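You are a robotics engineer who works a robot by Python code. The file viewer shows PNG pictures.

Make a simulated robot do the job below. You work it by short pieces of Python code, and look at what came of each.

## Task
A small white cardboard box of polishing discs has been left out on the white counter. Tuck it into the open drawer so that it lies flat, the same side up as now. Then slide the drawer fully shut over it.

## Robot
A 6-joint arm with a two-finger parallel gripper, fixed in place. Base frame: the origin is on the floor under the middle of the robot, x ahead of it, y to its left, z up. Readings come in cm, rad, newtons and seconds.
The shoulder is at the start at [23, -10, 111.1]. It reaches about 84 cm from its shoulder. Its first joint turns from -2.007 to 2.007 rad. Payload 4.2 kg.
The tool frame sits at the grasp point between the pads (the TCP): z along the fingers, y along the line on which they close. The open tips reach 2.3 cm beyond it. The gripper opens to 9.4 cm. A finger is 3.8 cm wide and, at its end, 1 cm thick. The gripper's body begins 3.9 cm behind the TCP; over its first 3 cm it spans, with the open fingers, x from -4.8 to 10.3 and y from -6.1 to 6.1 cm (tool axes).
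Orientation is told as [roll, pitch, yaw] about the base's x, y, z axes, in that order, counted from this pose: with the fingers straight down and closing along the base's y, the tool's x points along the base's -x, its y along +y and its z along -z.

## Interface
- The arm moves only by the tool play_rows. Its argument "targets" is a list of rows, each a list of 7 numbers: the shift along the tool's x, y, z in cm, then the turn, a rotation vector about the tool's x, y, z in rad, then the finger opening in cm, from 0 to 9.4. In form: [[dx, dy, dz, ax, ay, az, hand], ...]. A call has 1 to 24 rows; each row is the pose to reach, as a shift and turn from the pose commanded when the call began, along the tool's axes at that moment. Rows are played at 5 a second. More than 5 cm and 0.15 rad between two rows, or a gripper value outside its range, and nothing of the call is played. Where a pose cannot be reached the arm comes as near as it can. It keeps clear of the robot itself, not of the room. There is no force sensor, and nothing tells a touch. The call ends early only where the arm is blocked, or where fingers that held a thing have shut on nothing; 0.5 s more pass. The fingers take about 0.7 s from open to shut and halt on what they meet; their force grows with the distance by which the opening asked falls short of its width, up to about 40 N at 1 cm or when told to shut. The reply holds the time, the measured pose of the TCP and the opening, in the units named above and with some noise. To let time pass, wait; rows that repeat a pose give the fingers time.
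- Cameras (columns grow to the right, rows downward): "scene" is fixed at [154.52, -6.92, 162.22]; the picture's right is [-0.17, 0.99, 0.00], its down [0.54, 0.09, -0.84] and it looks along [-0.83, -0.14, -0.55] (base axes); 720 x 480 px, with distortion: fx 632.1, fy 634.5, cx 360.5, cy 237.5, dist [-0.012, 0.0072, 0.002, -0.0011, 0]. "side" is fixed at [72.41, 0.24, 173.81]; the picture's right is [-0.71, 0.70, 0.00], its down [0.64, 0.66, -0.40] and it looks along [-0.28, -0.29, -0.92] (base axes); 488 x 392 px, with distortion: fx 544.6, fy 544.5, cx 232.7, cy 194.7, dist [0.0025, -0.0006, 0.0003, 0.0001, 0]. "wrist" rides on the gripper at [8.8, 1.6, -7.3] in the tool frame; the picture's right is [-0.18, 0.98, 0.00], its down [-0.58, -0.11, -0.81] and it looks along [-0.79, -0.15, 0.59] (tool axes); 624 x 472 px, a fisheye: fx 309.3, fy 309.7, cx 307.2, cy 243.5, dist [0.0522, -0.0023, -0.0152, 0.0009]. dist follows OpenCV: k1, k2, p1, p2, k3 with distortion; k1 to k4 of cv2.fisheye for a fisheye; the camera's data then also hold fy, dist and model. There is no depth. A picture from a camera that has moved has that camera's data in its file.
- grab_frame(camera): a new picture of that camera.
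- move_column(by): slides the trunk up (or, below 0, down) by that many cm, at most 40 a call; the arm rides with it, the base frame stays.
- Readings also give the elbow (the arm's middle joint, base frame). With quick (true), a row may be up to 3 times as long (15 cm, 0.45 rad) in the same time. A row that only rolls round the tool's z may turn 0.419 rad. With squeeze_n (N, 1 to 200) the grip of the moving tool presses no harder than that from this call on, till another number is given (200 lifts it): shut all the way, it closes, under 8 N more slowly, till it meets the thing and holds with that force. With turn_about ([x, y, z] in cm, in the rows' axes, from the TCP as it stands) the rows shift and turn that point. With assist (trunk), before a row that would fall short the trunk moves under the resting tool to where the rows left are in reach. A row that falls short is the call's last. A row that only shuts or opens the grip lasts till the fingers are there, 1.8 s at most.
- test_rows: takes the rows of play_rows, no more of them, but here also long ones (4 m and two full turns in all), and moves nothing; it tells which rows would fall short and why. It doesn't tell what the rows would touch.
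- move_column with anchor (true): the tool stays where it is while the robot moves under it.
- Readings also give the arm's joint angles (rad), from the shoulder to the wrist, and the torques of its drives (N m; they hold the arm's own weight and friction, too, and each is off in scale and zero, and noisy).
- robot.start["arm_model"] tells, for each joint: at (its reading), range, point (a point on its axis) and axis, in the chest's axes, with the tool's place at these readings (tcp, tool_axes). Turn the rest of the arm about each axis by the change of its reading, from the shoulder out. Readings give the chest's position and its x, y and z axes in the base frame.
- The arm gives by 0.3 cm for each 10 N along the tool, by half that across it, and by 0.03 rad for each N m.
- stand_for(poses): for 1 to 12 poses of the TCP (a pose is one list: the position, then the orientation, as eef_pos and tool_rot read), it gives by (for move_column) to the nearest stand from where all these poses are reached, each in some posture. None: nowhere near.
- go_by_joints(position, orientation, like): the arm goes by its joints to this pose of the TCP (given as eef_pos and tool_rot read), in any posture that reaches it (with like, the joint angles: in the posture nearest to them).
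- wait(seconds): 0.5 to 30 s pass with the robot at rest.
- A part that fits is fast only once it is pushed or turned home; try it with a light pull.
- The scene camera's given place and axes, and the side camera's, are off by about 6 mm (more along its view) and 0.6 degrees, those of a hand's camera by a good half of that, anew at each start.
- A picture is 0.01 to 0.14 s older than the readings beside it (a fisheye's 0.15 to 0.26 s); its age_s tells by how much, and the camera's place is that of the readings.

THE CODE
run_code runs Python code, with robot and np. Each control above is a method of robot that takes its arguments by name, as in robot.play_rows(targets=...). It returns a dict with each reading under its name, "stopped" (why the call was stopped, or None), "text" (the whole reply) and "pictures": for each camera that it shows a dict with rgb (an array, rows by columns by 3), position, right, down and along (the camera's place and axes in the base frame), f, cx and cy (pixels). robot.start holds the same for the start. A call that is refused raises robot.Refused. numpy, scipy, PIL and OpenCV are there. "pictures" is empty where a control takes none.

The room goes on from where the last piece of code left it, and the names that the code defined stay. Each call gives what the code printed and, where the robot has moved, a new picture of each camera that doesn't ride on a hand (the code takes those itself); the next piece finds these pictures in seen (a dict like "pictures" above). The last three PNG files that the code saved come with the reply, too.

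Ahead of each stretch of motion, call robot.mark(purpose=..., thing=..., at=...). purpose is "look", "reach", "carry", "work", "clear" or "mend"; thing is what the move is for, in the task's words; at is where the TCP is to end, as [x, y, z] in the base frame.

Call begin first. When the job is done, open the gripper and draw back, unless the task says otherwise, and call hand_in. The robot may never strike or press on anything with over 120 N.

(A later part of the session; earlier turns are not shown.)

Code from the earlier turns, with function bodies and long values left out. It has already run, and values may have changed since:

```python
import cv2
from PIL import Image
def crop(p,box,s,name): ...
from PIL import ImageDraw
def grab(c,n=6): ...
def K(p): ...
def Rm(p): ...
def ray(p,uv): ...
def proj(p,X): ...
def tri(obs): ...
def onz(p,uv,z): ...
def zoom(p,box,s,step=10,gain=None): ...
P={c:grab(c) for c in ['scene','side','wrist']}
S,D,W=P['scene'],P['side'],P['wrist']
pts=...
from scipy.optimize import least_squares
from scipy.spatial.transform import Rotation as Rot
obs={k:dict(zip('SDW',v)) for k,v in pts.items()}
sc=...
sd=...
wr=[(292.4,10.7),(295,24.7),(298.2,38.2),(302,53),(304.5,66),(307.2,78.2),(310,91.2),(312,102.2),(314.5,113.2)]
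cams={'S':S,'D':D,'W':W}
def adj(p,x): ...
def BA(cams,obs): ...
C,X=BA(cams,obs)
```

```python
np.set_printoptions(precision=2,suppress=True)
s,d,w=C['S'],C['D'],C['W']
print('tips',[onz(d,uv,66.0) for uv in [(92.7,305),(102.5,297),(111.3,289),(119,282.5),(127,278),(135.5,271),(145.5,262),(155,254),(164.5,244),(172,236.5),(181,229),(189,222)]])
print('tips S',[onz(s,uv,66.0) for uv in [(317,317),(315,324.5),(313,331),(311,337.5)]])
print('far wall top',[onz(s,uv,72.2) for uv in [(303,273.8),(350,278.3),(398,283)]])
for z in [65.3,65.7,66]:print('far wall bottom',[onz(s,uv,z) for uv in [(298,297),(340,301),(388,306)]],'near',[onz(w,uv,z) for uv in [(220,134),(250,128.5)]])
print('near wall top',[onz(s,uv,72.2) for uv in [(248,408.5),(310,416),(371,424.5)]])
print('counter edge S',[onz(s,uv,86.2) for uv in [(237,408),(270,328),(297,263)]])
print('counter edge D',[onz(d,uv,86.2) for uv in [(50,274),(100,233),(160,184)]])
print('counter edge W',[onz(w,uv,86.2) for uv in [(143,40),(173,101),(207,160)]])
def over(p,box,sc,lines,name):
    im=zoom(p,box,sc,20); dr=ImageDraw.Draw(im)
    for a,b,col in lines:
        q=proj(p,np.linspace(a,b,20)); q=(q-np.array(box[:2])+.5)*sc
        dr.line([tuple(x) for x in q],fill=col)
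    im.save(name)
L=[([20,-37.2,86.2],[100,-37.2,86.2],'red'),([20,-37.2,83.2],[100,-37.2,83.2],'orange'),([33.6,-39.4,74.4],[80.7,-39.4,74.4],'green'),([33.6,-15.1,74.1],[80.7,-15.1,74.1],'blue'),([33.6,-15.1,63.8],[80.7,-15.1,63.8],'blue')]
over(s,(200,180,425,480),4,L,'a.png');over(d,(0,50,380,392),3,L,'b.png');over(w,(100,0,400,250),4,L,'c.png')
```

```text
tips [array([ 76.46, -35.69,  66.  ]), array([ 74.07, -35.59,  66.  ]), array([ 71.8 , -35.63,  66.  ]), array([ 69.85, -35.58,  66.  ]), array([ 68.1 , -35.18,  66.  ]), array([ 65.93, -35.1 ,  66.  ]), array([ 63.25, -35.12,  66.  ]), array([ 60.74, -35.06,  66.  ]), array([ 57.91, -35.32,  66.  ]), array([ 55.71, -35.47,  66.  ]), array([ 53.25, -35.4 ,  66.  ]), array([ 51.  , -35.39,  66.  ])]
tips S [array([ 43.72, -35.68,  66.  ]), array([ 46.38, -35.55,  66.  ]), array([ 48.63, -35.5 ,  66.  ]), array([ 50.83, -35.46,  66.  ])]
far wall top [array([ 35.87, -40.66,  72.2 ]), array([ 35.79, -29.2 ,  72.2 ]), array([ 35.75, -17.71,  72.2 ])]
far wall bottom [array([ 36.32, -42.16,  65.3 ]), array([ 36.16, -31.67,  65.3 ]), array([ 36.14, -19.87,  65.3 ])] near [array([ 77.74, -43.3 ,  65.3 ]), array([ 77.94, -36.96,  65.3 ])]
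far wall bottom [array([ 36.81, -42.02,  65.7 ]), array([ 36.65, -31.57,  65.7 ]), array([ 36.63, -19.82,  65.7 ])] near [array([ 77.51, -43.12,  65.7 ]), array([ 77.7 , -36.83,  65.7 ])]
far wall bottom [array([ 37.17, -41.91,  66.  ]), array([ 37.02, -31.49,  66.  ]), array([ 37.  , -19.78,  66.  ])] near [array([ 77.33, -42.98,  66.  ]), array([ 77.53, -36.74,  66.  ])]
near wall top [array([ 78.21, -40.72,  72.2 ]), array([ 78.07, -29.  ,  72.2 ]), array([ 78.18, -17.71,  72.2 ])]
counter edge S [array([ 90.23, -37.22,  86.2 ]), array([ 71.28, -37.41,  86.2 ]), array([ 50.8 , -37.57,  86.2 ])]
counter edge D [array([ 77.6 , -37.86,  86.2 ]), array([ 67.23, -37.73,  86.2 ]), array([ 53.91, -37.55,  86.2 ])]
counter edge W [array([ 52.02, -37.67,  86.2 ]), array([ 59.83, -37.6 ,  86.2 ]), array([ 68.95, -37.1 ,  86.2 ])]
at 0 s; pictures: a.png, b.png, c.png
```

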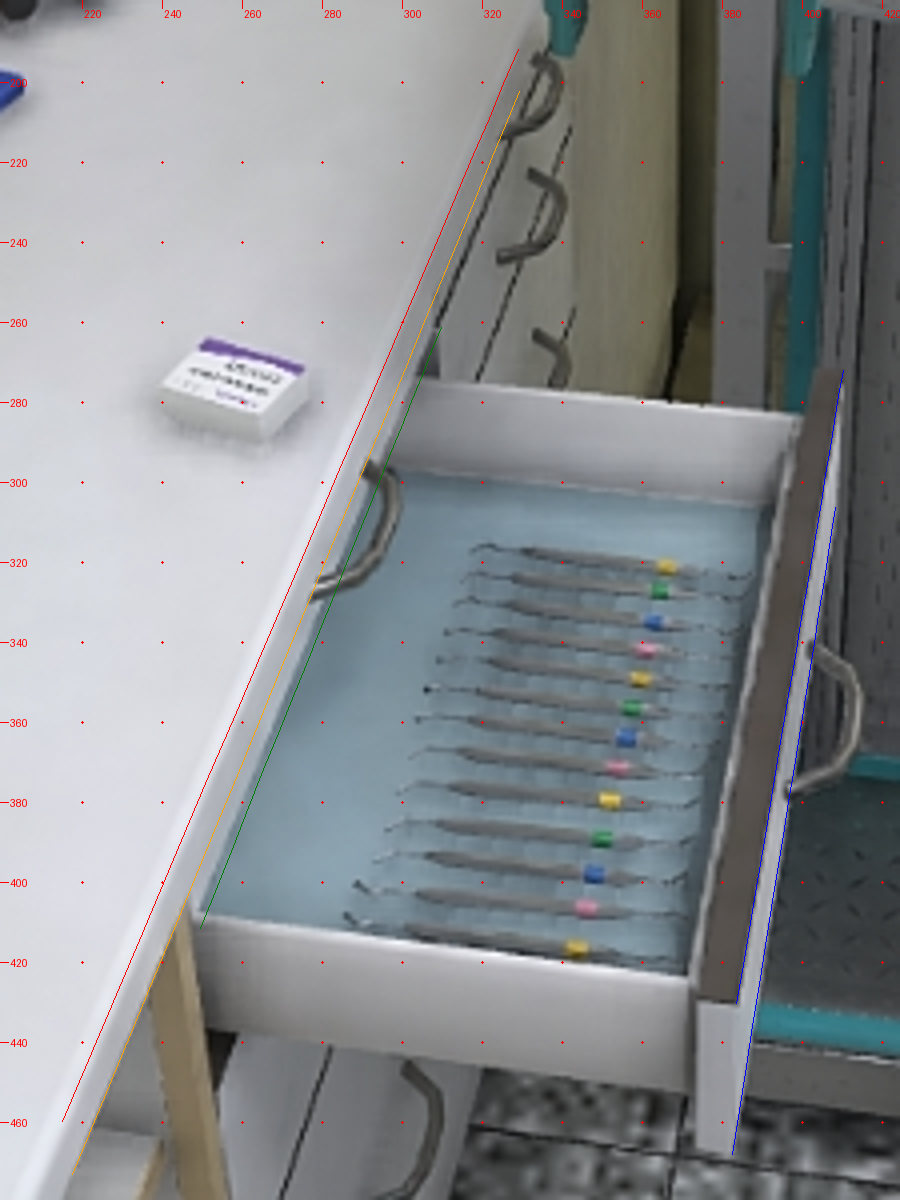

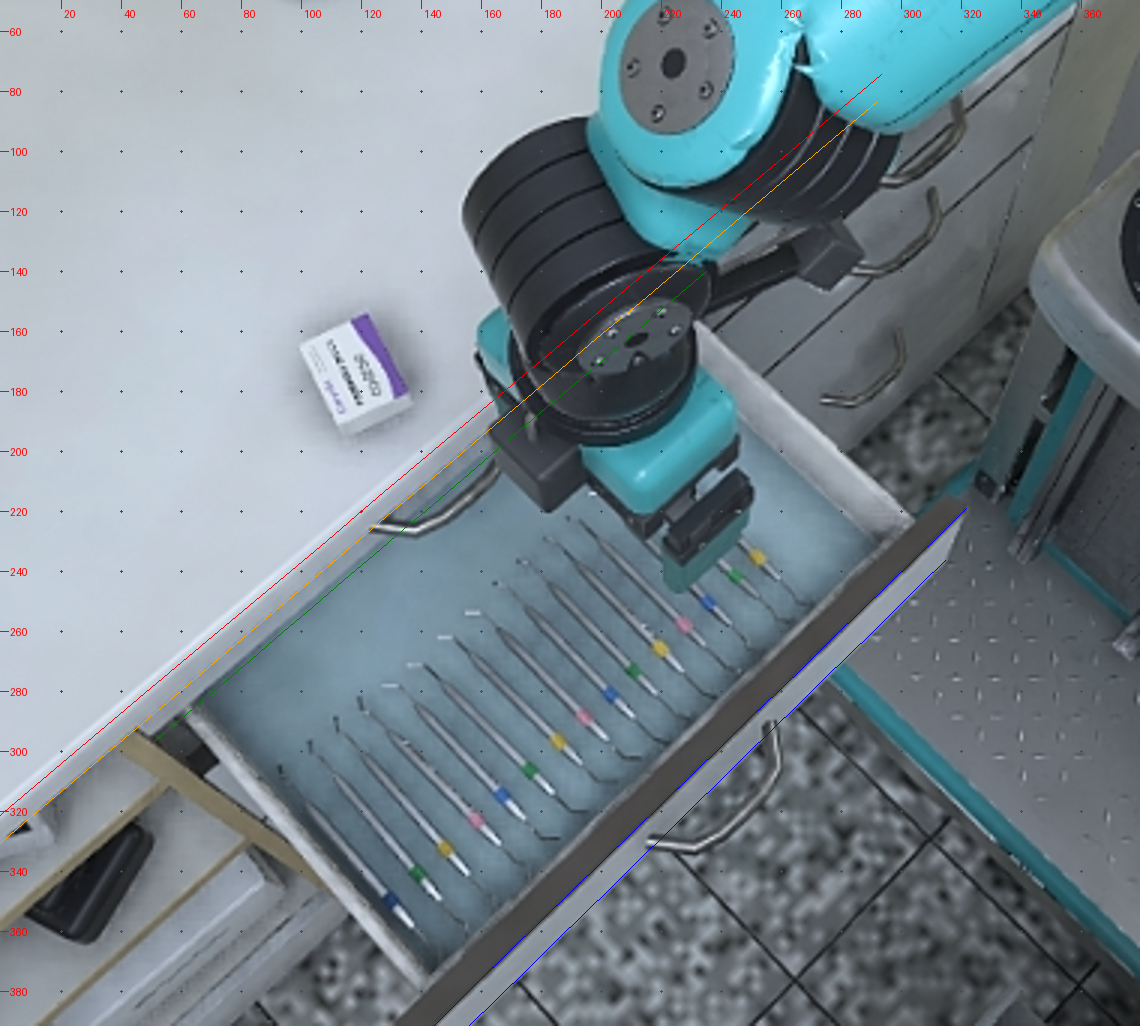

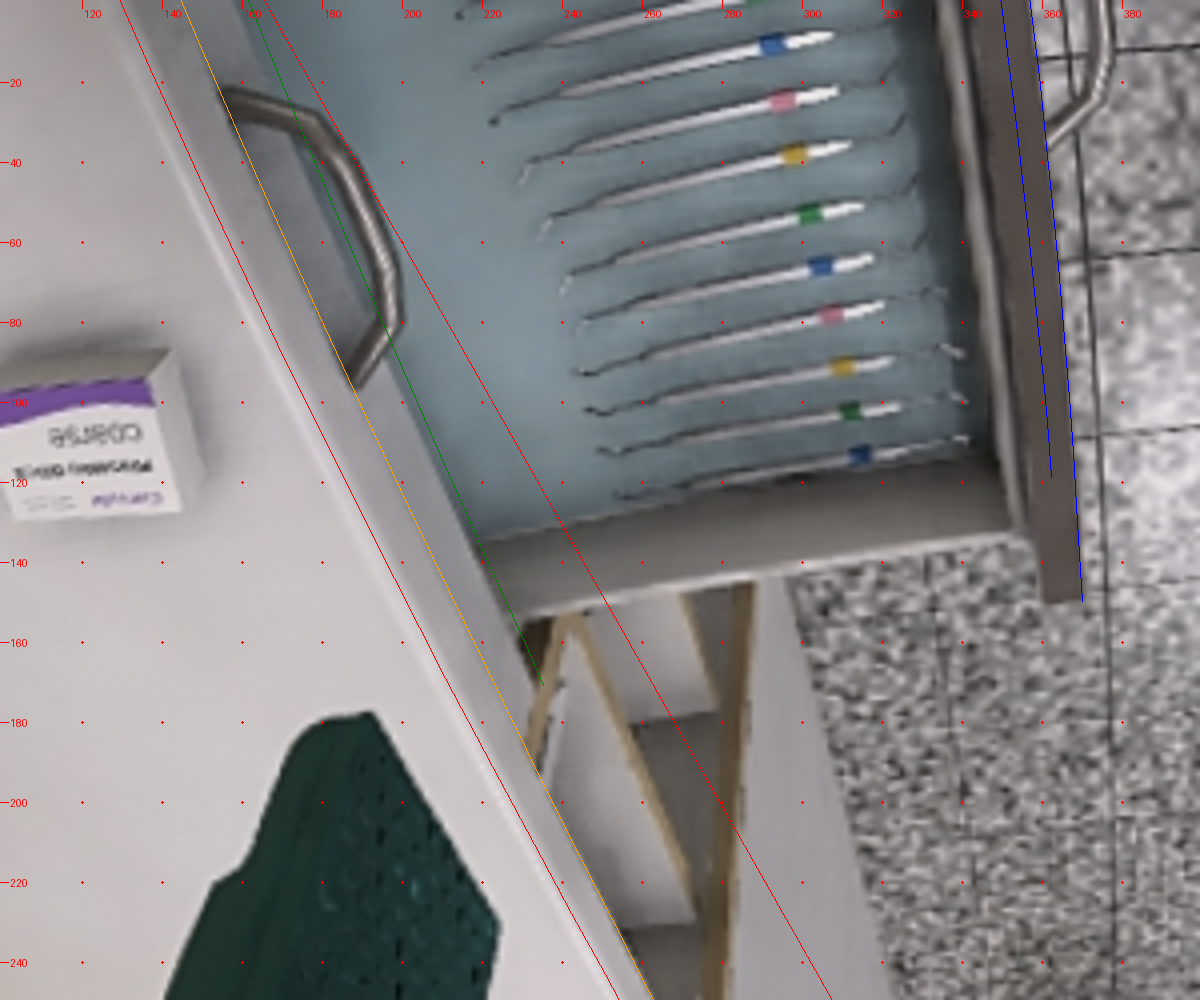

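```python
zoom(S,(325,95,425,205),9,10).save('a.png')
zoom(D,(150,115,300,255),7,10).save('b.png')
zoom(S,(380,120,720,480),3,20).save('c.png')
R0=np.diag([-1.,1,-1])
def Rof(rpy): return Rot.from_euler('xyz',rpy).as_matrix()@R0
p0=np.array(robot.start['eef_pos']);Rs=Rof(robot.start['tool_rot'])
def tool(X): return (np.array(X)-p0)@Rs
for nm,uv in [('rail low L',(141,304)),('rail low R',(485,277)),('rail up L',(125,367)),('rail up R',(505,350)),('mount R',(482,245)),('mount R2',(513,244)),('tipR',(427,143)),('tipR far',(419,205)),('tipL',(193,178)),('tipL far',(225,232))]:
    print(nm,[tool(onz(W,uv,p0[2]+h)) for h in ([-2.3] if 'tip' in nm else [3.9,4.5,5.5])])
```

```text
rail low L [array([ 2.26, -4.64, -3.9 ]), array([ 3.42, -3.55, -4.5 ]), array([ 5.36, -1.74, -5.5 ])]
rail low R [array([ 2.13,  4.74, -3.9 ]), array([ 3.31,  4.18, -4.5 ]), array([ 5.29,  3.24, -5.5 ])]
rail up L [array([ -6.12, -12.52,  -3.91]), array([ -3.48, -10.05,  -4.51]), array([ 0.92, -5.92, -5.51])]
rail up R [array([-6.22,  8.65, -3.89]), array([-3.56,  7.4 , -4.49]), array([ 0.87,  5.32, -5.49])]
mount R [array([ 3.59,  4.22, -3.9 ]), array([ 4.52,  3.75, -4.5 ]), array([ 6.07,  2.97, -5.5 ])]
mount R2 [array([ 3.48,  5.01, -3.89]), array([ 4.43,  4.4 , -4.5 ]), array([ 6.01,  3.39, -5.5 ])]
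tipR [array([1.55, 4.83, 2.3 ])]
tipR far [array([-1.99,  4.79,  2.3 ])]
tipL [array([ 1.5 , -4.79,  2.3 ])]
tipL far [array([-2.27, -4.83,  2.3 ])]
at 0 s; pictures: a.png, b.png, c.png
```

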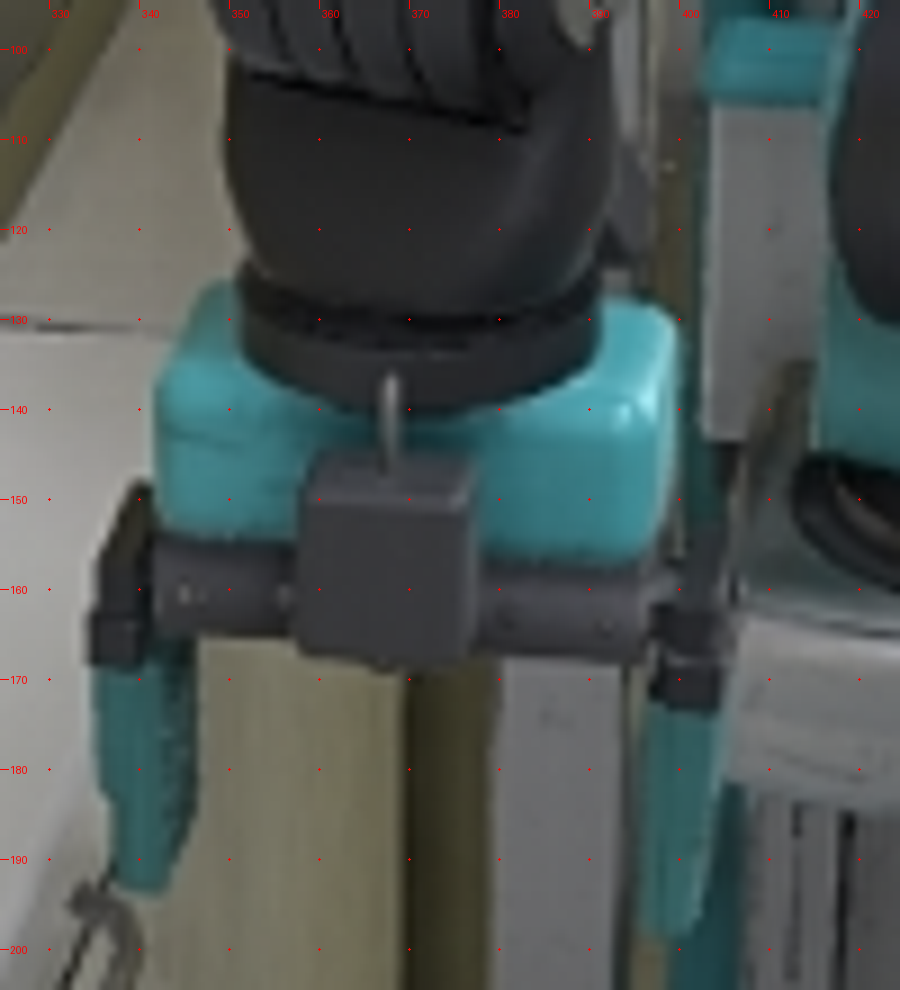

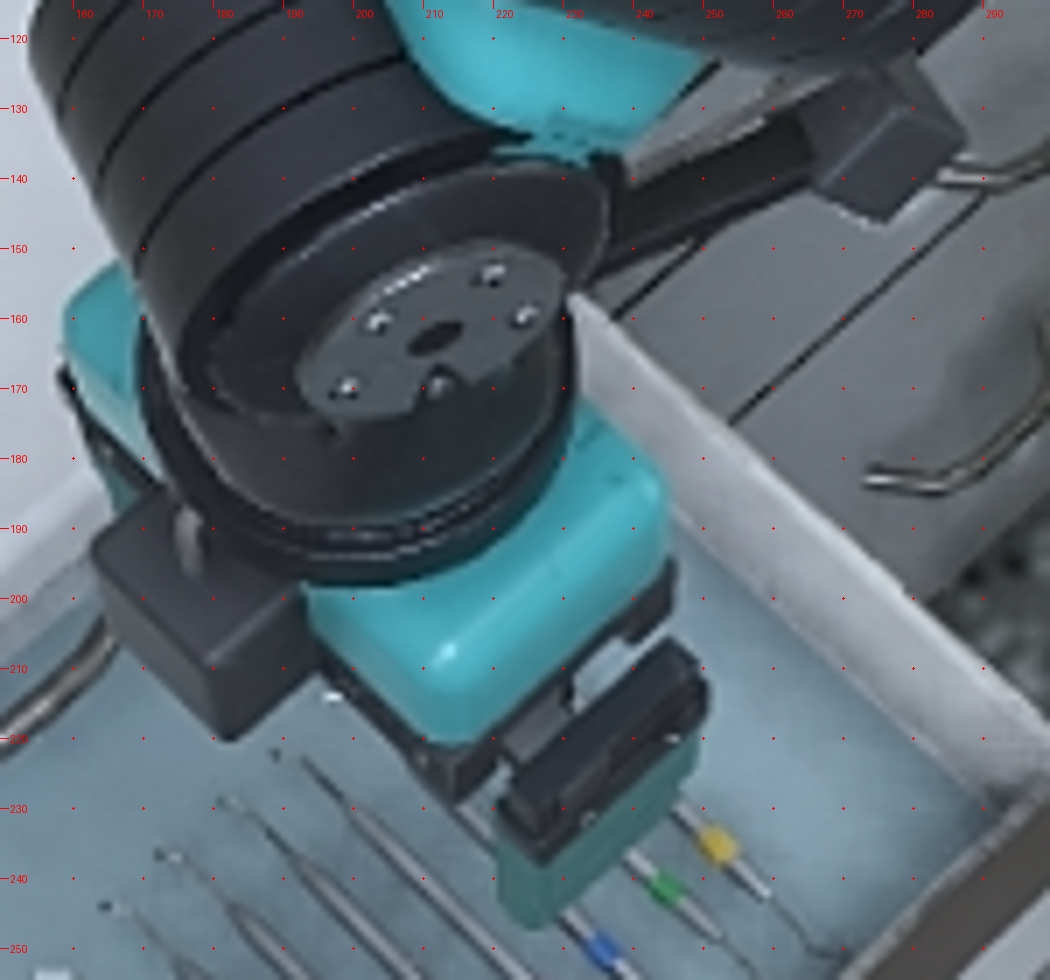

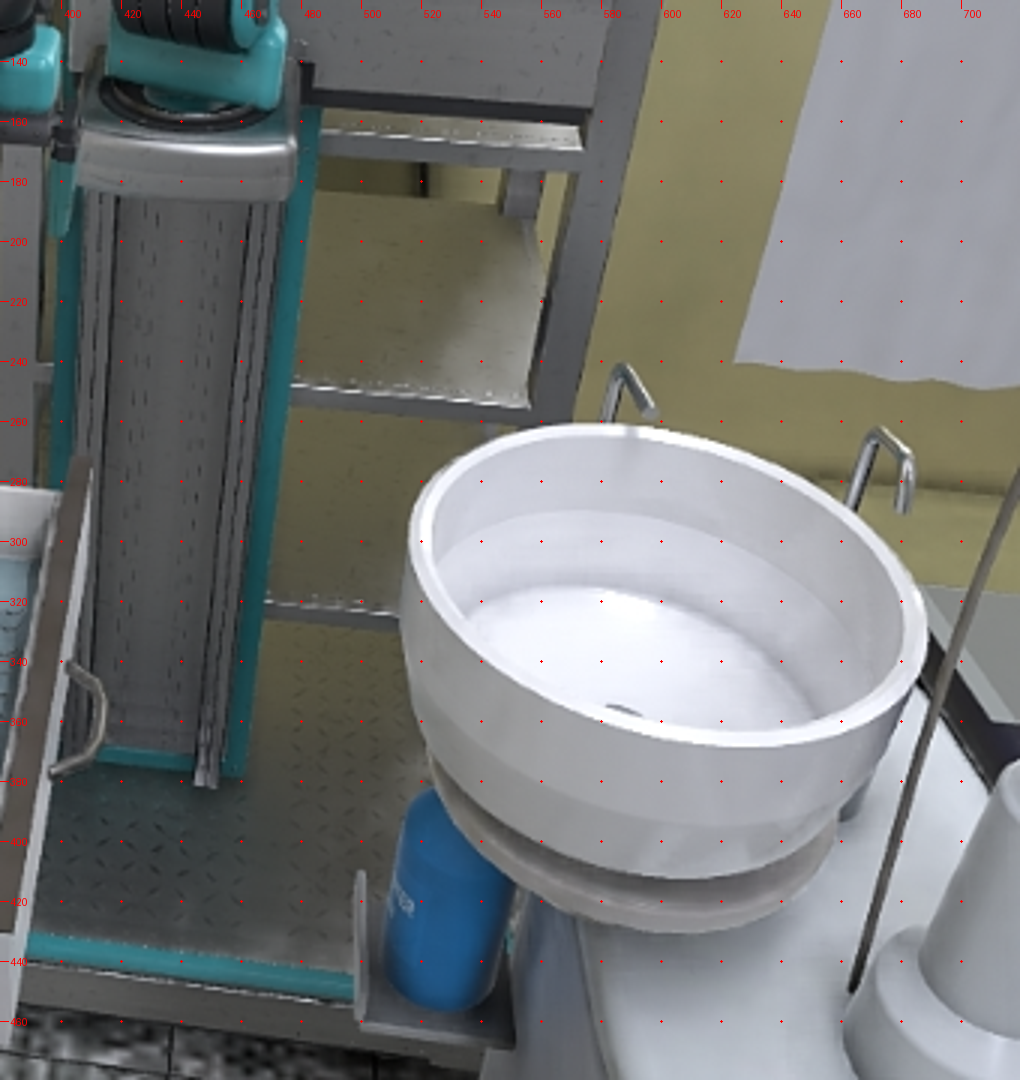

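```python
def fr(x):
    r=[]
    for p,l in [(s,[(516,297),(580,260.5),(689,330),(630,368),(560,352),(650,281)]),(w,[(565,185),(600,212),(588,110),(620,68)])]:
        for uv in l: r.append(np.linalg.norm(onz(p,uv,x[2])[:2]-x[:2])-x[3])
    return r
r=least_squares(fr,[80,15,88,12]);print('bowl',r.x,r.fun)
am=robot.start['arm_model']; ch0=np.array(robot.start['chest position'])
def fk(q,ch=ch0):
    R=np.eye(3);t=np.zeros(3);P_=[]
    for i in range(7):
        a=np.array(am['axis'][i]);pt=np.array(am['point'][i]);P_.append(R@pt+t+ch)
        Ri=Rot.from_rotvec(a*(q[i]-am['at'][i])).as_matrix()
        t=t+R@(pt-Ri@pt);R=R@Ri
    return R@np.array(am['tcp'])+t+ch,R@np.array(am['tool_axes']).T,np.array(P_)
def ik(p,rpy,q0=None,ch=ch0):
    q0=np.array(am['at'] if q0 is None else q0)
    def f(q):
        a,R,_=fk(q,ch);return np.r_[a-p,20*Rot.from_matrix(R.T@Rof(rpy)).as_rotvec(),q[2]]
    r=least_squares(f,q0);return r.x,r.cost
cb=np.mean([X[k] for k in 'ABCD'],0); v=(X['B']-X['A']+X['C']-X['D'])/2; u=(X['D']-X['A']+X['C']-X['B'])/2
print(cb,np.linalg.norm(v),np.linalg.norm(u),np.arctan2(-v[0],v[1]),np.arctan2(u[1],u[0]))
poses=[[58.2,-43.6,89,0,0,-0.265],[39.8,-27.5,92,0,0,0],[39.8,-27.5,68.4,0,0,0],[46,-8,79,-0.6,0,0],[46,-10,70,-0.87,0,0],[46,-37.5,70,-0.87,0,0],[46,-10,70,-0.6,0,0],[46,-24,70,-0.87,0,0]]
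q=None
for ps in poses:
    q,c=ik(np.array(ps[:3]),ps[3:],q);print(ps,q,round(c,4),fk(q)[2][3:6].tolist().__repr__()[:0],fk(q)[2][3],fk(q)[2][5])
print(robot.stand_for(poses=poses))
```

```text
bowl [65.55 19.66 93.73 13.98] [ 0.1   0.21 -0.02  0.03  0.32 -0.05 -0.1  -0.19 -0.15 -0.14]
[ 58.19 -43.57  88.21] 5.832525821824782 4.4188047081240684 -0.2702438223812934 -0.26798105471309996
[58.2, -43.6, 89, 0, 0, -0.265] [ 0.76  0.87  0.    1.71 -0.    0.57 -0.5 ] 0.0  [ 43.92 -30.   130.92] [ 58.19 -43.6  106.7 ]
[39.8, -27.5, 92, 0, 0, 0] [ 0.8   0.48  0.    2.62 -0.    0.05 -0.8 ] 0.0  [ 36.26 -23.83 140.51] [ 39.79 -27.5  109.7 ]
[39.8, -27.5, 68.4, 0, 0, 0] [ 0.8   1.34  0.    2.26 -0.   -0.46 -0.8 ] 0.0  [ 47.11 -35.1  115.49] [ 39.79 -27.5   86.1 ]
[46, -8, 79, -0.6, 0, 0] [-0.61  1.12 -0.    2.39  0.48  0.01  0.7 ] 0.0  [ 49.95   9.05 123.1 ] [46.    1.99 93.61]
[46, -10, 70, -0.87, 0, 0] [-0.7   1.5  -0.    2.06  0.64  0.18  0.78] 0.0  [ 49.83  12.65 109.83] [46.    3.52 81.42]
[46, -37.5, 70, -0.87, 0, 0] [ 0.31  1.56 -0.    2.03  0.99 -0.51  0.18] 0.0  [ 56.28 -20.59 107.82] [ 45.99 -23.97  81.42]
[46, -10, 70, -0.6, 0, 0] [-0.55  1.41 -0.    2.2   0.5  -0.11  0.7 ] 0.0  [ 52.78   8.49 113.12] [46.   -0.01 84.61]
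[46, -24, 70, -0.87, 0, 0] [-0.23  1.58 -0.    2.15  0.86 -0.21  0.59] 0.0  [ 56.93  -1.97 107.07] [ 46.   -10.48  81.42]
{'stopped': None, 'text': 'by: 10.0', 'by': 10.0, 'pictures': {}}
at 0 s; pictures: scene, side
```

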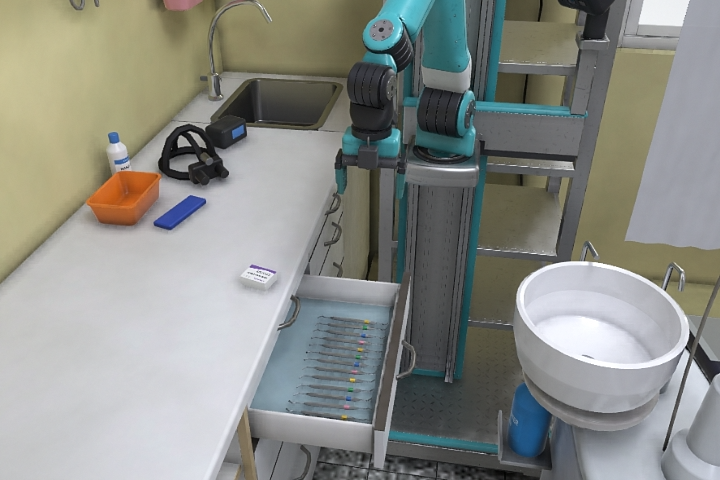

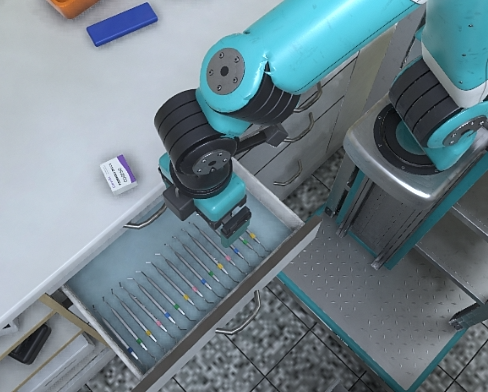

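```python
from scipy.interpolate import CubicSpline, PchipInterpolator
cmd={'p':np.array([56.38,-21.44,110.08]),'R':Rof([0,0,0])}
def rows_of(poses):
    out=[]
    for ps in poses:
        dp=cmd['R'].T@(np.array(ps[:3])-cmd['p']); dr=Rot.from_matrix(cmd['R'].T@Rof(ps[3:6])).as_rotvec()
        out.append([float(x) for x in np.r_[dp,dr,ps[6]]])
    return out
def play(poses,**kw):
    r=robot.play_rows(targets=rows_of(poses),**kw)
    if r['stopped'] is None: cmd['p']=np.array(poses[-1][:3],float);cmd['R']=Rof(poses[-1][3:6])
    else: cmd['p']=np.array(r['eef_pos']);cmd['R']=Rof(r['tool_rot'])
    print(r['text']); return r
def path(way,n,ease=0.6):
    way=np.array(way,float); dl=np.linalg.norm(np.diff(way[:,:3],axis=0),axis=1)+10*np.linalg.norm(np.diff(way[:,3:6],axis=0),axis=1)
    t=np.r_[0,np.cumsum(dl)];t/=t[-1]; f=PchipInterpolator(t,way)
    u=np.arange(1,n+1)/n; u=(1-ease)*u+ease*(3*u**2-2*u**3)
    o=f(u);o[:,6]=np.clip(o[:,6],0,9.4);return o
yaw=-0.269
ps=path([[*cmd['p'],0,0,0,9.4],[57.8,-39,100,0,0,yaw*.8,9.4],[58.2,-43.57,94,0,0,yaw,9.4]],10)
print(robot.test_rows(targets=rows_of(ps))['text'])
robot.mark(purpose='reach',thing='box of polishing discs',at=[58.2,-43.57,89.0])
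r=play(ps)
W2=grab('wrist');print(proj(W2,[X[k] for k in ['A','B','C','D','Bb']]))
zoom(W2,(0,0,624,472),2,20).save('a.png')
```

```text
every row is in reach
time_s: 2.5
eef_pos: [58.2, -43.53, 94.05]
tool_rot: [-0.001, 0.006, -0.266]
gripper_width: 9.38
joint angles: [0.761, 0.759, 0.0, 1.717, 0.003, 0.668, -0.496]
joint torques: [0.43, -18.04, 0.12, -5.68, 0.25, -0.05, -0.13]
elbow: [42.28, -28.44, 133.71]
joints allow a turn about the tool's z of: [3.491, -2.443]
trunk travel left (down, up): [-70.6, 28.4]
chest position: [22.91, 0.03, 111.07]
chest axes: [[1.0, 0.0, 0.0], [0.0, 1.0, 0.0], [0.0, 0.0, 1.0]]
[[240.66 111.72]
 [365.8   91.48]
 [370.11 165.77]
 [266.29 179.86]
 [359.89  76.19]]
at 2 s; pictures: scene, side, a.png
```

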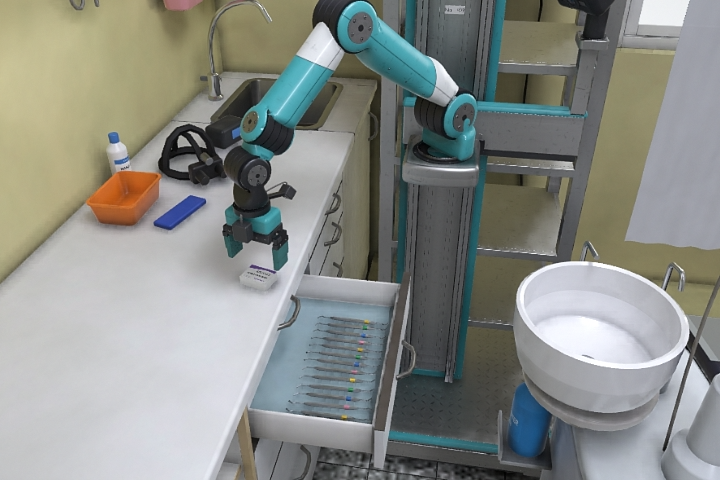

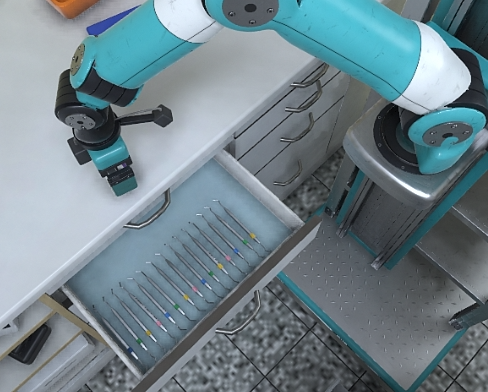

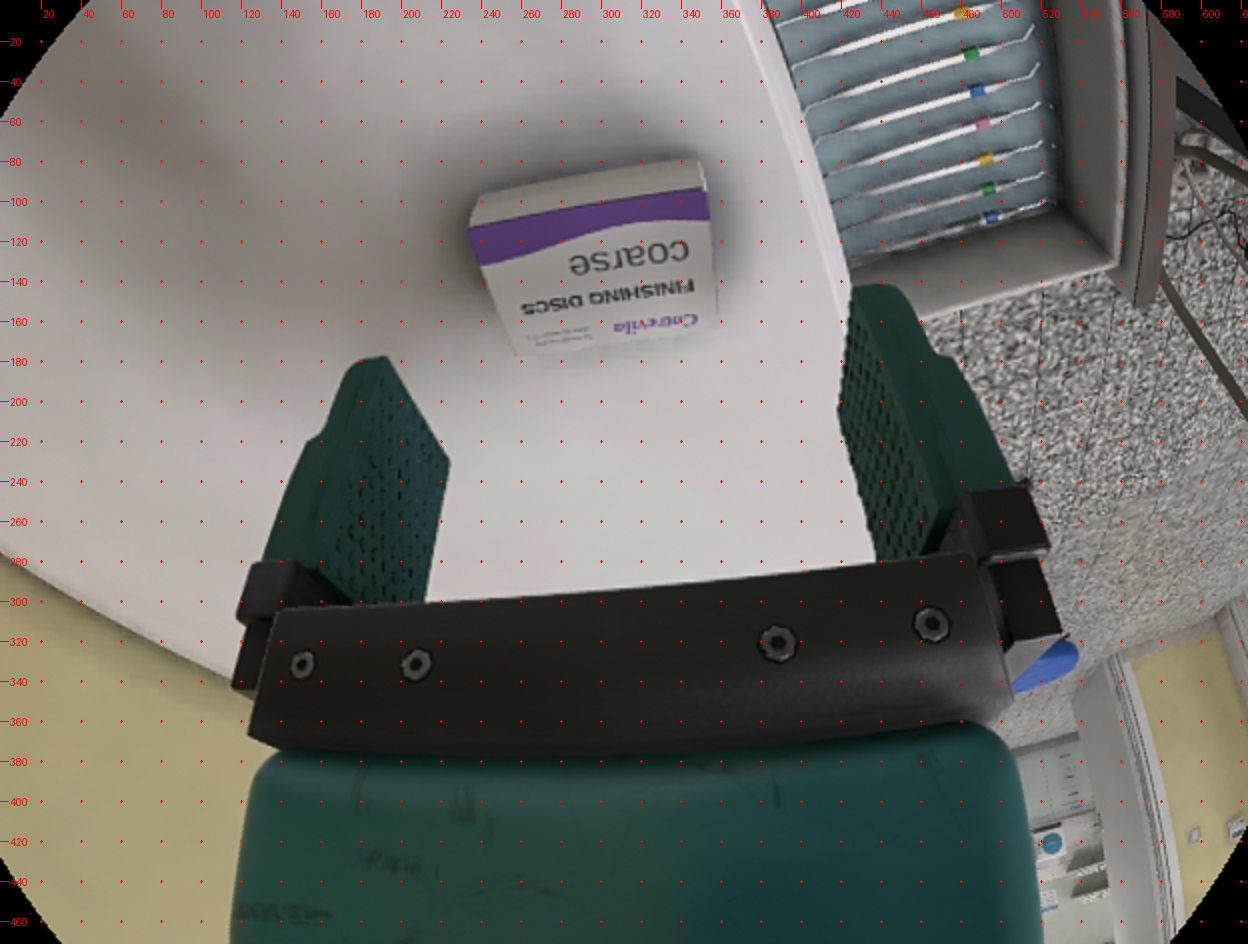

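```python
for k,uv in {'A':(233,113),'B':(353,93),'C':(358,164.5),'D':(257.5,178),'Bb':(349,78),'m9':(485.5,26),'m10':(488,44.5),'m11':(490.5,61),'m12':(492.3,78.7),'m13':(494,93.7),'m14':(495.5,108)}.items(): obs[k]['W2']=uv
cams['W2']=W2
C2,X2=BA(cams,obs)
for k in X2: print(k,*tri([(C2[c],uv) for c,uv in obs[k].items()]))
for z in [87.7,88,88.2]:
    q=np.array([onz(W2,obs[k]['W2'],z) for k in 'ABCD']);print(z,q.mean(0),np.linalg.norm(q-np.roll(q,1,0),axis=1),np.arctan2(-(q[1]-q[0])[0],(q[1]-q[0])[1]))
print(W2['position'],[robot.grab_frame(camera='wrist')['pictures']['wrist']['position'] for i in range(3)])
D2=grab('side');zoom(D2,(180,130,330,270),7,10).save('a.png')
```

```text
S [ 0.22 -0.2   0.31] [ 0.1  -0.03  0.05]
D [ 0.27 -0.1  -0.32] [-0.05 -0.    0.31]
W [-0.11 -0.15 -0.11] [ 0.    0.02 -0.01]
W2 [-0.03  0.27  0.11] [-0.09 -0.02  0.03]
A [ 55.3  -46.17  87.83] [array([0.1, 0. ]), array([0. , 0.2]), array([-0.2,  0.1]), array([-0.7,  0.1])]
B [ 56.87 -40.5   87.9 ] [array([0.1, 0. ]), array([0.1, 0.2]), array([-0.4,  0.2]), array([-0.2, -0.2])]
C [ 61.13 -41.71  87.88] [array([-0.2,  0.1]), array([ 0.2, -0.2]), array([-0.1, -0. ]), array([0.9, 0.2])]
D [ 59.57 -47.33  87.85] [array([-0.2, -0.1]), array([-0. , -0.2]), array([ 0.4, -0.4]), array([0.7, 0.3])]
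Bb [ 56.91 -40.51  85.98] [array([-0.2, -0.3]), array([-0.2,  0.4]), array([ 0.2, -0.2]), array([-0.3, -0.5])]
Cb [ 61.12 -41.66  85.99] [array([-0.,  0.]), array([0.1, 0. ]), array([-0.1,  0.1])]
m0 [ 43.52 -24.3   65.81] [array([-0.2, -0.2]), array([0.2, 0.1])]
m1 [ 45.61 -24.41  65.8 ] [array([0.1, 0.1]), array([-0.1, -0. ])]
m2 [ 48.24 -24.32  65.77] [array([0.1, 0.1]), array([-0.1, -0. ])]
m3 [ 50.59 -24.33  65.76] [array([-0.1, -0.1]), array([0.1, 0. ])]
m4 [ 52.93 -24.28  65.77] [array([-0. , -0.1]), array([0.1, 0. ])]
m5 [ 55.35 -24.36  65.93] [array([-0., -0.]), array([0., 0.])]
m6 [ 57.52 -24.27  65.74] [array([ 0. , -0.1]), array([0., 0.]), array([0., 0.])]
m7 [ 59.83 -24.33  65.85] [array([-0. , -0.1]), array([0., 0.]), array([0., 0.])]
m8 [ 62.16 -24.33  65.86] [array([ 0.1, -0.1]), array([0.1, 0.1]), array([-0.1,  0.1])]
m9 [ 64.82 -24.23  65.78] [array([0.1, 0.1]), array([ 0.1, -0.1]), array([-0.1,  0. ]), array([-0.2,  0.1])]
m10 [ 67.22 -24.24  65.76] [array([-0.1,  0. ]), array([-0.1, -0. ]), array([0.1, 0.1]), array([ 0. , -0.2])]
m11 [ 69.52 -24.22  65.79] [array([ 0.1, -0.1]), array([-0.1,  0.1]), array([0.1, 0.1]), array([0.1, 0.1])]
m12 [ 72.09 -24.22  65.78] [array([ 0.1, -0.1]), array([-0.1,  0.2]), array([-0.,  0.]), array([0.3, 0. ])]
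m13 [ 74.4  -24.28  65.79] [array([0.5, 0.1]), array([-0.1,  0.3]), array([-0.3,  0.2])]
m14 [ 76.76 -24.17  65.73] [array([ 0.1, -0.1]), array([0.2, 0.1]), array([-0.2,  0. ])]
f_in+ [ 80.79 -17.03  73.65] [array([0., 0.]), array([-0.,  0.])]
f_out+ [ 80.75 -15.23  73.81] [array([-0., -0.]), array([ 0., -0.])]
f_out- [ 33.43 -15.43  73.87] [array([0.2, 0.1]), array([-0.2, -0.2])]
h+ [ 62.65 -15.07  68.45] [array([0.2, 0.1]), array([-0.1, -0.2])]
h- [ 51.68 -15.12  68.46] [array([0., 0.]), array([-0., -0.])]
wallc+ [ 78.   -17.73  71.91] [array([ 0.1, -0.5]), array([-0.9,  0.6]), array([ 0.1, -0.8])]
87.7 [ 58.26 -44.2   87.7 ] [4.41 5.87 4.41 5.83] -0.2778581875333011
88 [ 58.08 -44.1   88.  ] [4.32 5.74 4.32 5.7 ] -0.2778581875333004
88.2 [ 57.96 -44.04  88.2 ] [4.25 5.65 4.25 5.61] -0.27785818753329933
[ 50.11 -39.8  101.28] [array([ 50.11, -39.8 , 101.28]), array([ 50.11, -39.8 , 101.28]), array([ 50.11, -39.8 , 101.28])]
at 2 s; pictures: a.png
```

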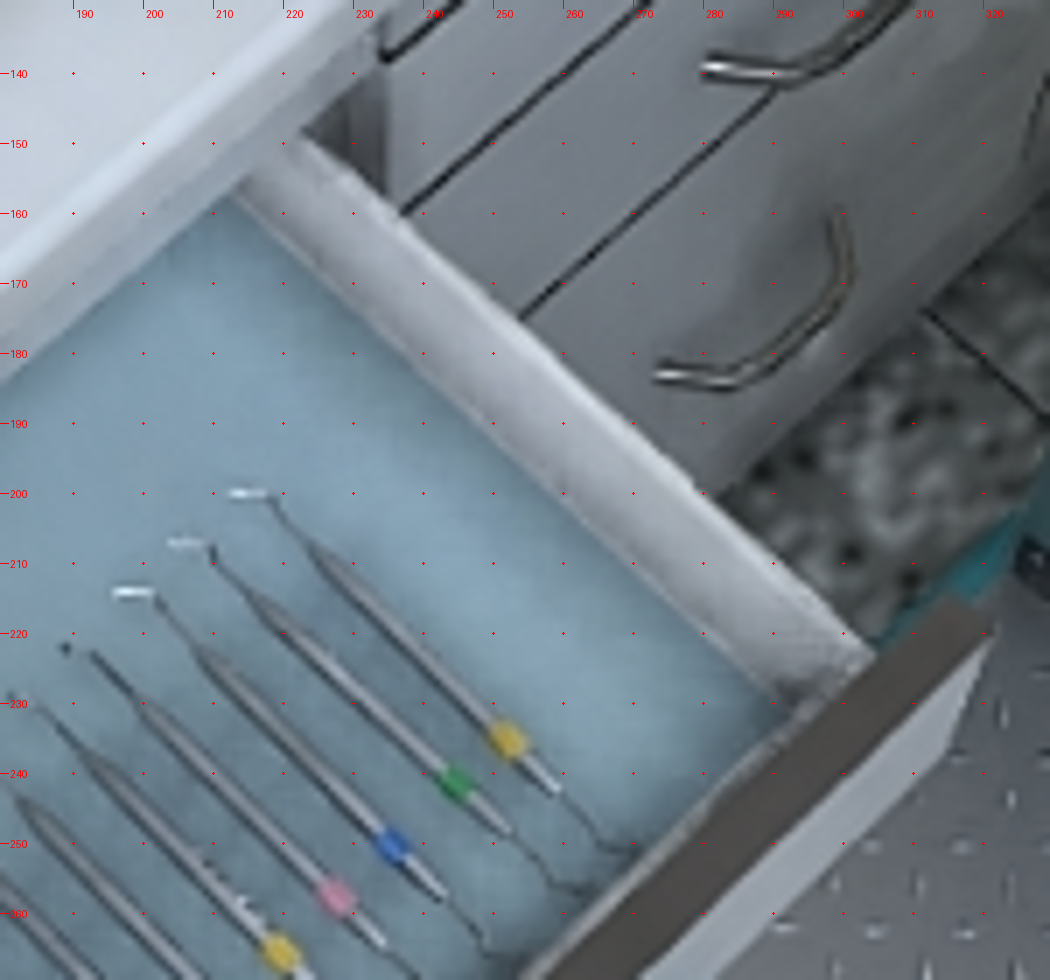

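```python
yaw=-0.272
ps=path([[*cmd['p'],0,0,-0.269,9.4],[58.2,-44.05,91,0,0,yaw,8.8],[58.2,-44.05,88.75,0,0,yaw,8.2]],5)
ps=np.vstack([ps,[58.2,-44.05,88.75,0,0,yaw,0]])
r=play(ps,squeeze_n=10)
W3=grab('wrist');zoom(W3,(0,0,624,472),2,20).save('a.png')
S3=grab('scene');zoom(S3,(215,215,315,305),9,10).save('b.png')
```

```text
time_s: 6.0
eef_pos: [58.14, -44.1, 88.72]
tool_rot: [-0.001, -0.002, -0.272]
gripper_width: 5.88
joint angles: [0.768, 0.874, 0.0, 1.7, 0.0, 0.565, -0.496]
joint torques: [0.55, -20.08, 0.21, -4.84, 0.05, 0.07, -0.07]
elbow: [43.83, -30.39, 130.86]
joints allow a turn about the tool's z of: [3.491, -2.443]
trunk travel left (down, up): [-70.6, 28.4]
chest position: [22.92, 0.02, 111.06]
chest axes: [[1.0, 0.0, -0.0001], [0.0, 1.0, 0.0001], [0.0001, -0.0001, 1.0]]
at 6 s; pictures: scene, side, a.png, b.png
```

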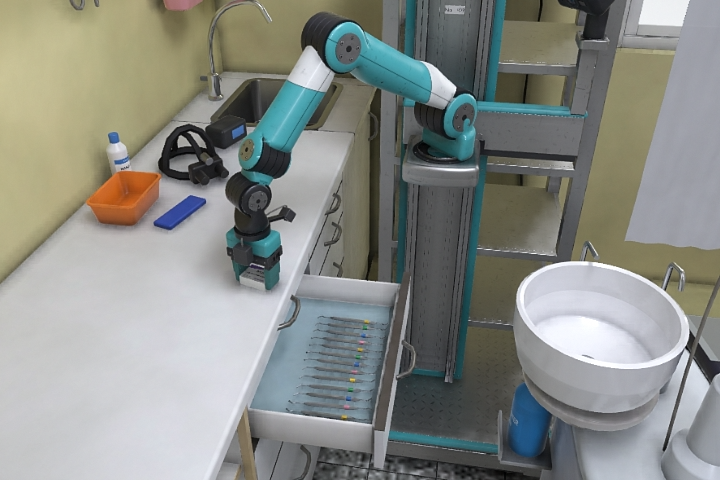

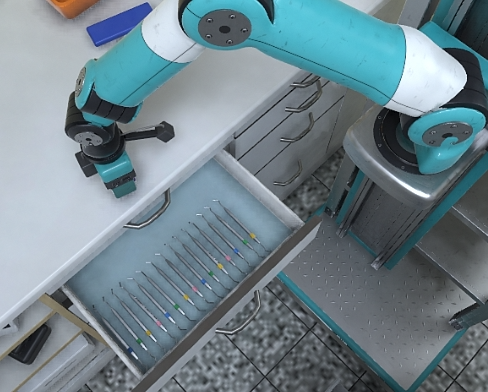

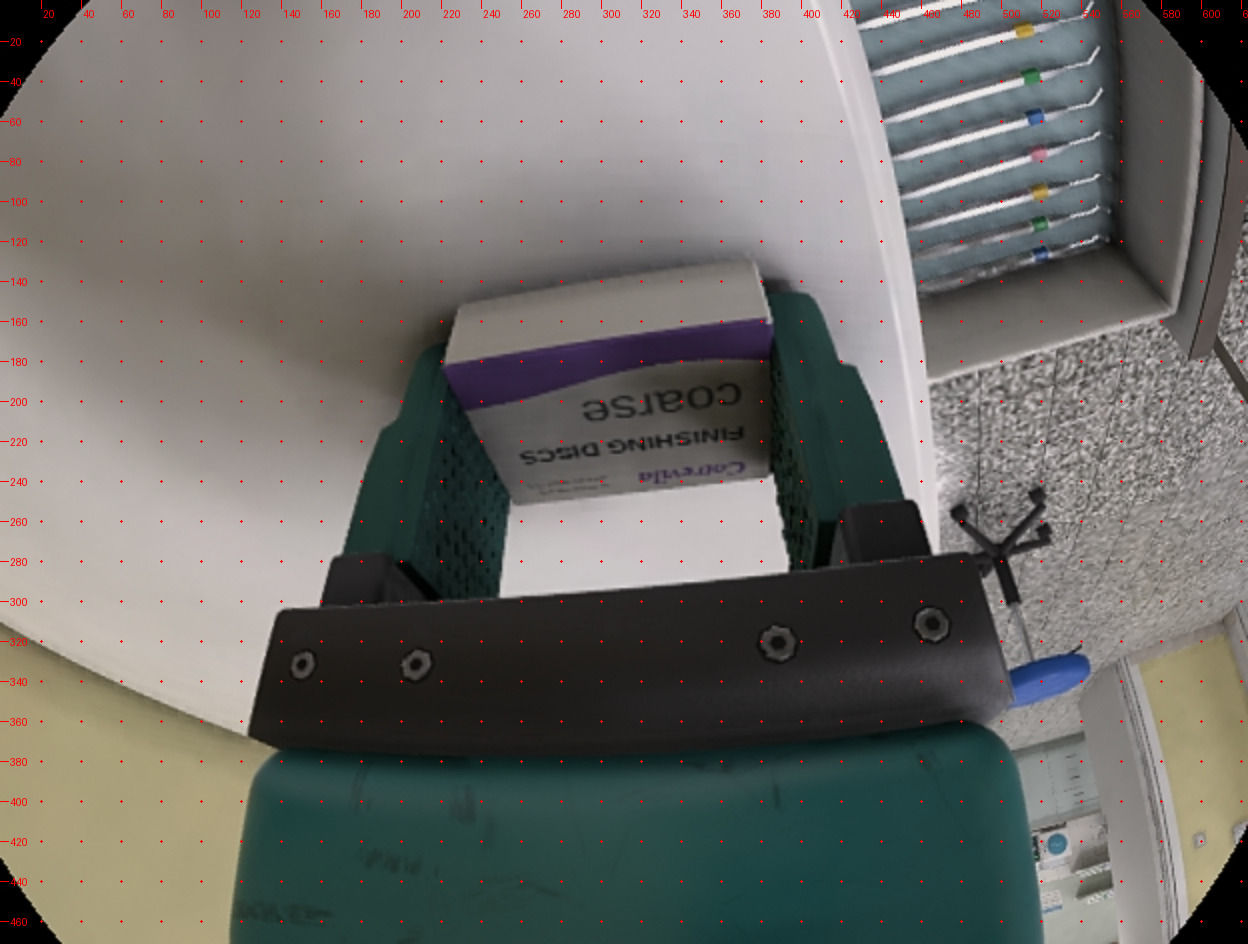

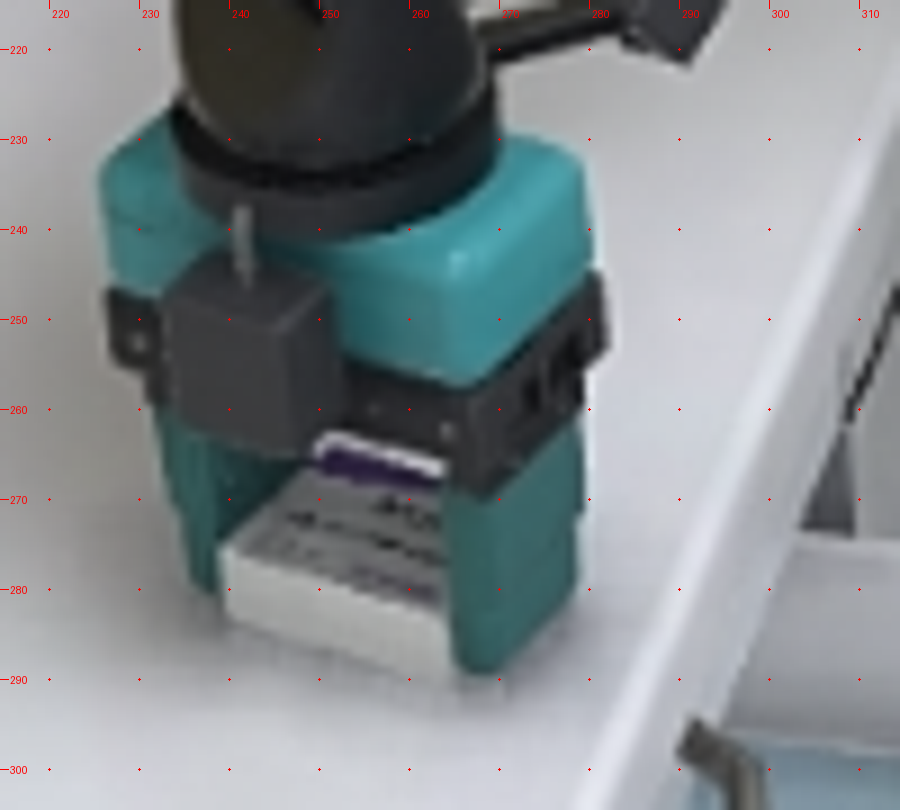

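```python
s,d=C2['S'],C2['D']
for z in [65.2,65.5]:
    print('wall foot',[onz(d,uv,z) for uv in [(213,159),(250,192),(290,229)]],[onz(s,uv,z) for uv in [(298,297),(340,301),(388,306)]])
print('inst',[onz(d,uv,65.8) for uv in [(218,200),(227,210),(259,243),(269,251)]])
print('box in hand',[(onz(W3,uv,87.85)-np.array(r['eef_pos']))@Rof(r['tool_rot']) for uv in [(221.5,181.5),(384.5,158),(384,237),(256,251.5)]])
ps=path([[*cmd['p'],0,0,yaw,0],[57.9,-43.4,91.3,0,0,yaw,0],[50,-31,90.5,0,0,-0.1,0],[43,-27.8,83,0,0,-0.01,0],[40.0,-27.5,76,0,0,0,0],[39.8,-27.5,72.5,0,0,0,0]],16)
t=robot.test_rows(targets=rows_of(ps))['text'];print(t)
if t.startswith('every'):
    robot.mark(purpose='carry',thing='box of polishing discs',at=[39.7,-27.5,68.2])
    r=play(ps)
    W4=grab('wrist');zoom(W4,(0,0,624,472),2,20).save('a.png')
    S4=grab('scene');zoom(S4,(290,220,420,340),8,10).save('b.png')
```

```text
wall foot [array([ 36.94, -43.24,  65.2 ]), array([ 36.68, -31.77,  65.2 ]), array([ 36.64, -19.83,  65.2 ])] [array([ 36.7 , -42.39,  65.2 ]), array([ 36.5 , -31.91,  65.2 ]), array([ 36.42, -20.11,  65.2 ])]
wall foot [array([ 37.04, -43.12,  65.5 ]), array([ 36.78, -31.68,  65.5 ]), array([ 36.73, -19.78,  65.5 ])] [array([ 37.07, -42.28,  65.5 ]), array([ 36.86, -31.83,  65.5 ]), array([ 36.79, -20.07,  65.5 ])]
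inst [array([ 43.15, -35.04,  65.8 ]), array([ 43.36, -32.02,  65.8 ]), array([ 43.7 , -22.07,  65.8 ]), array([ 43.45, -19.41,  65.8 ])]
box in hand [array([ 2.06, -2.72,  0.87]), array([2.06, 3.04, 0.86]), array([-2.34,  3.03,  0.87]), array([-2.39, -2.84,  0.88])]
every row is in reach
time_s: 9.7
eef_pos: [39.92, -27.7, 72.42]
tool_rot: [0.006, 0.0, -0.004]
gripper_width: 5.88
joint angles: [0.81, 1.215, 0.0, 2.361, -0.002, -0.435, -0.808]
joint torques: [0.17, -15.91, 0.29, 2.75, 0.16, -0.09, -0.06]
elbow: [46.25, -34.65, 119.9]
joints allow a turn about the tool's z of: [3.665, -2.094]
trunk travel left (down, up): [-70.6, 28.4]
chest position: [22.92, 0.02, 111.07]
chest axes: [[1.0, 0.0, -0.0001], [0.0, 1.0, 0.0001], [0.0001, -0.0001, 1.0]]
at 10 s; pictures: scene, side, a.png, b.png
```

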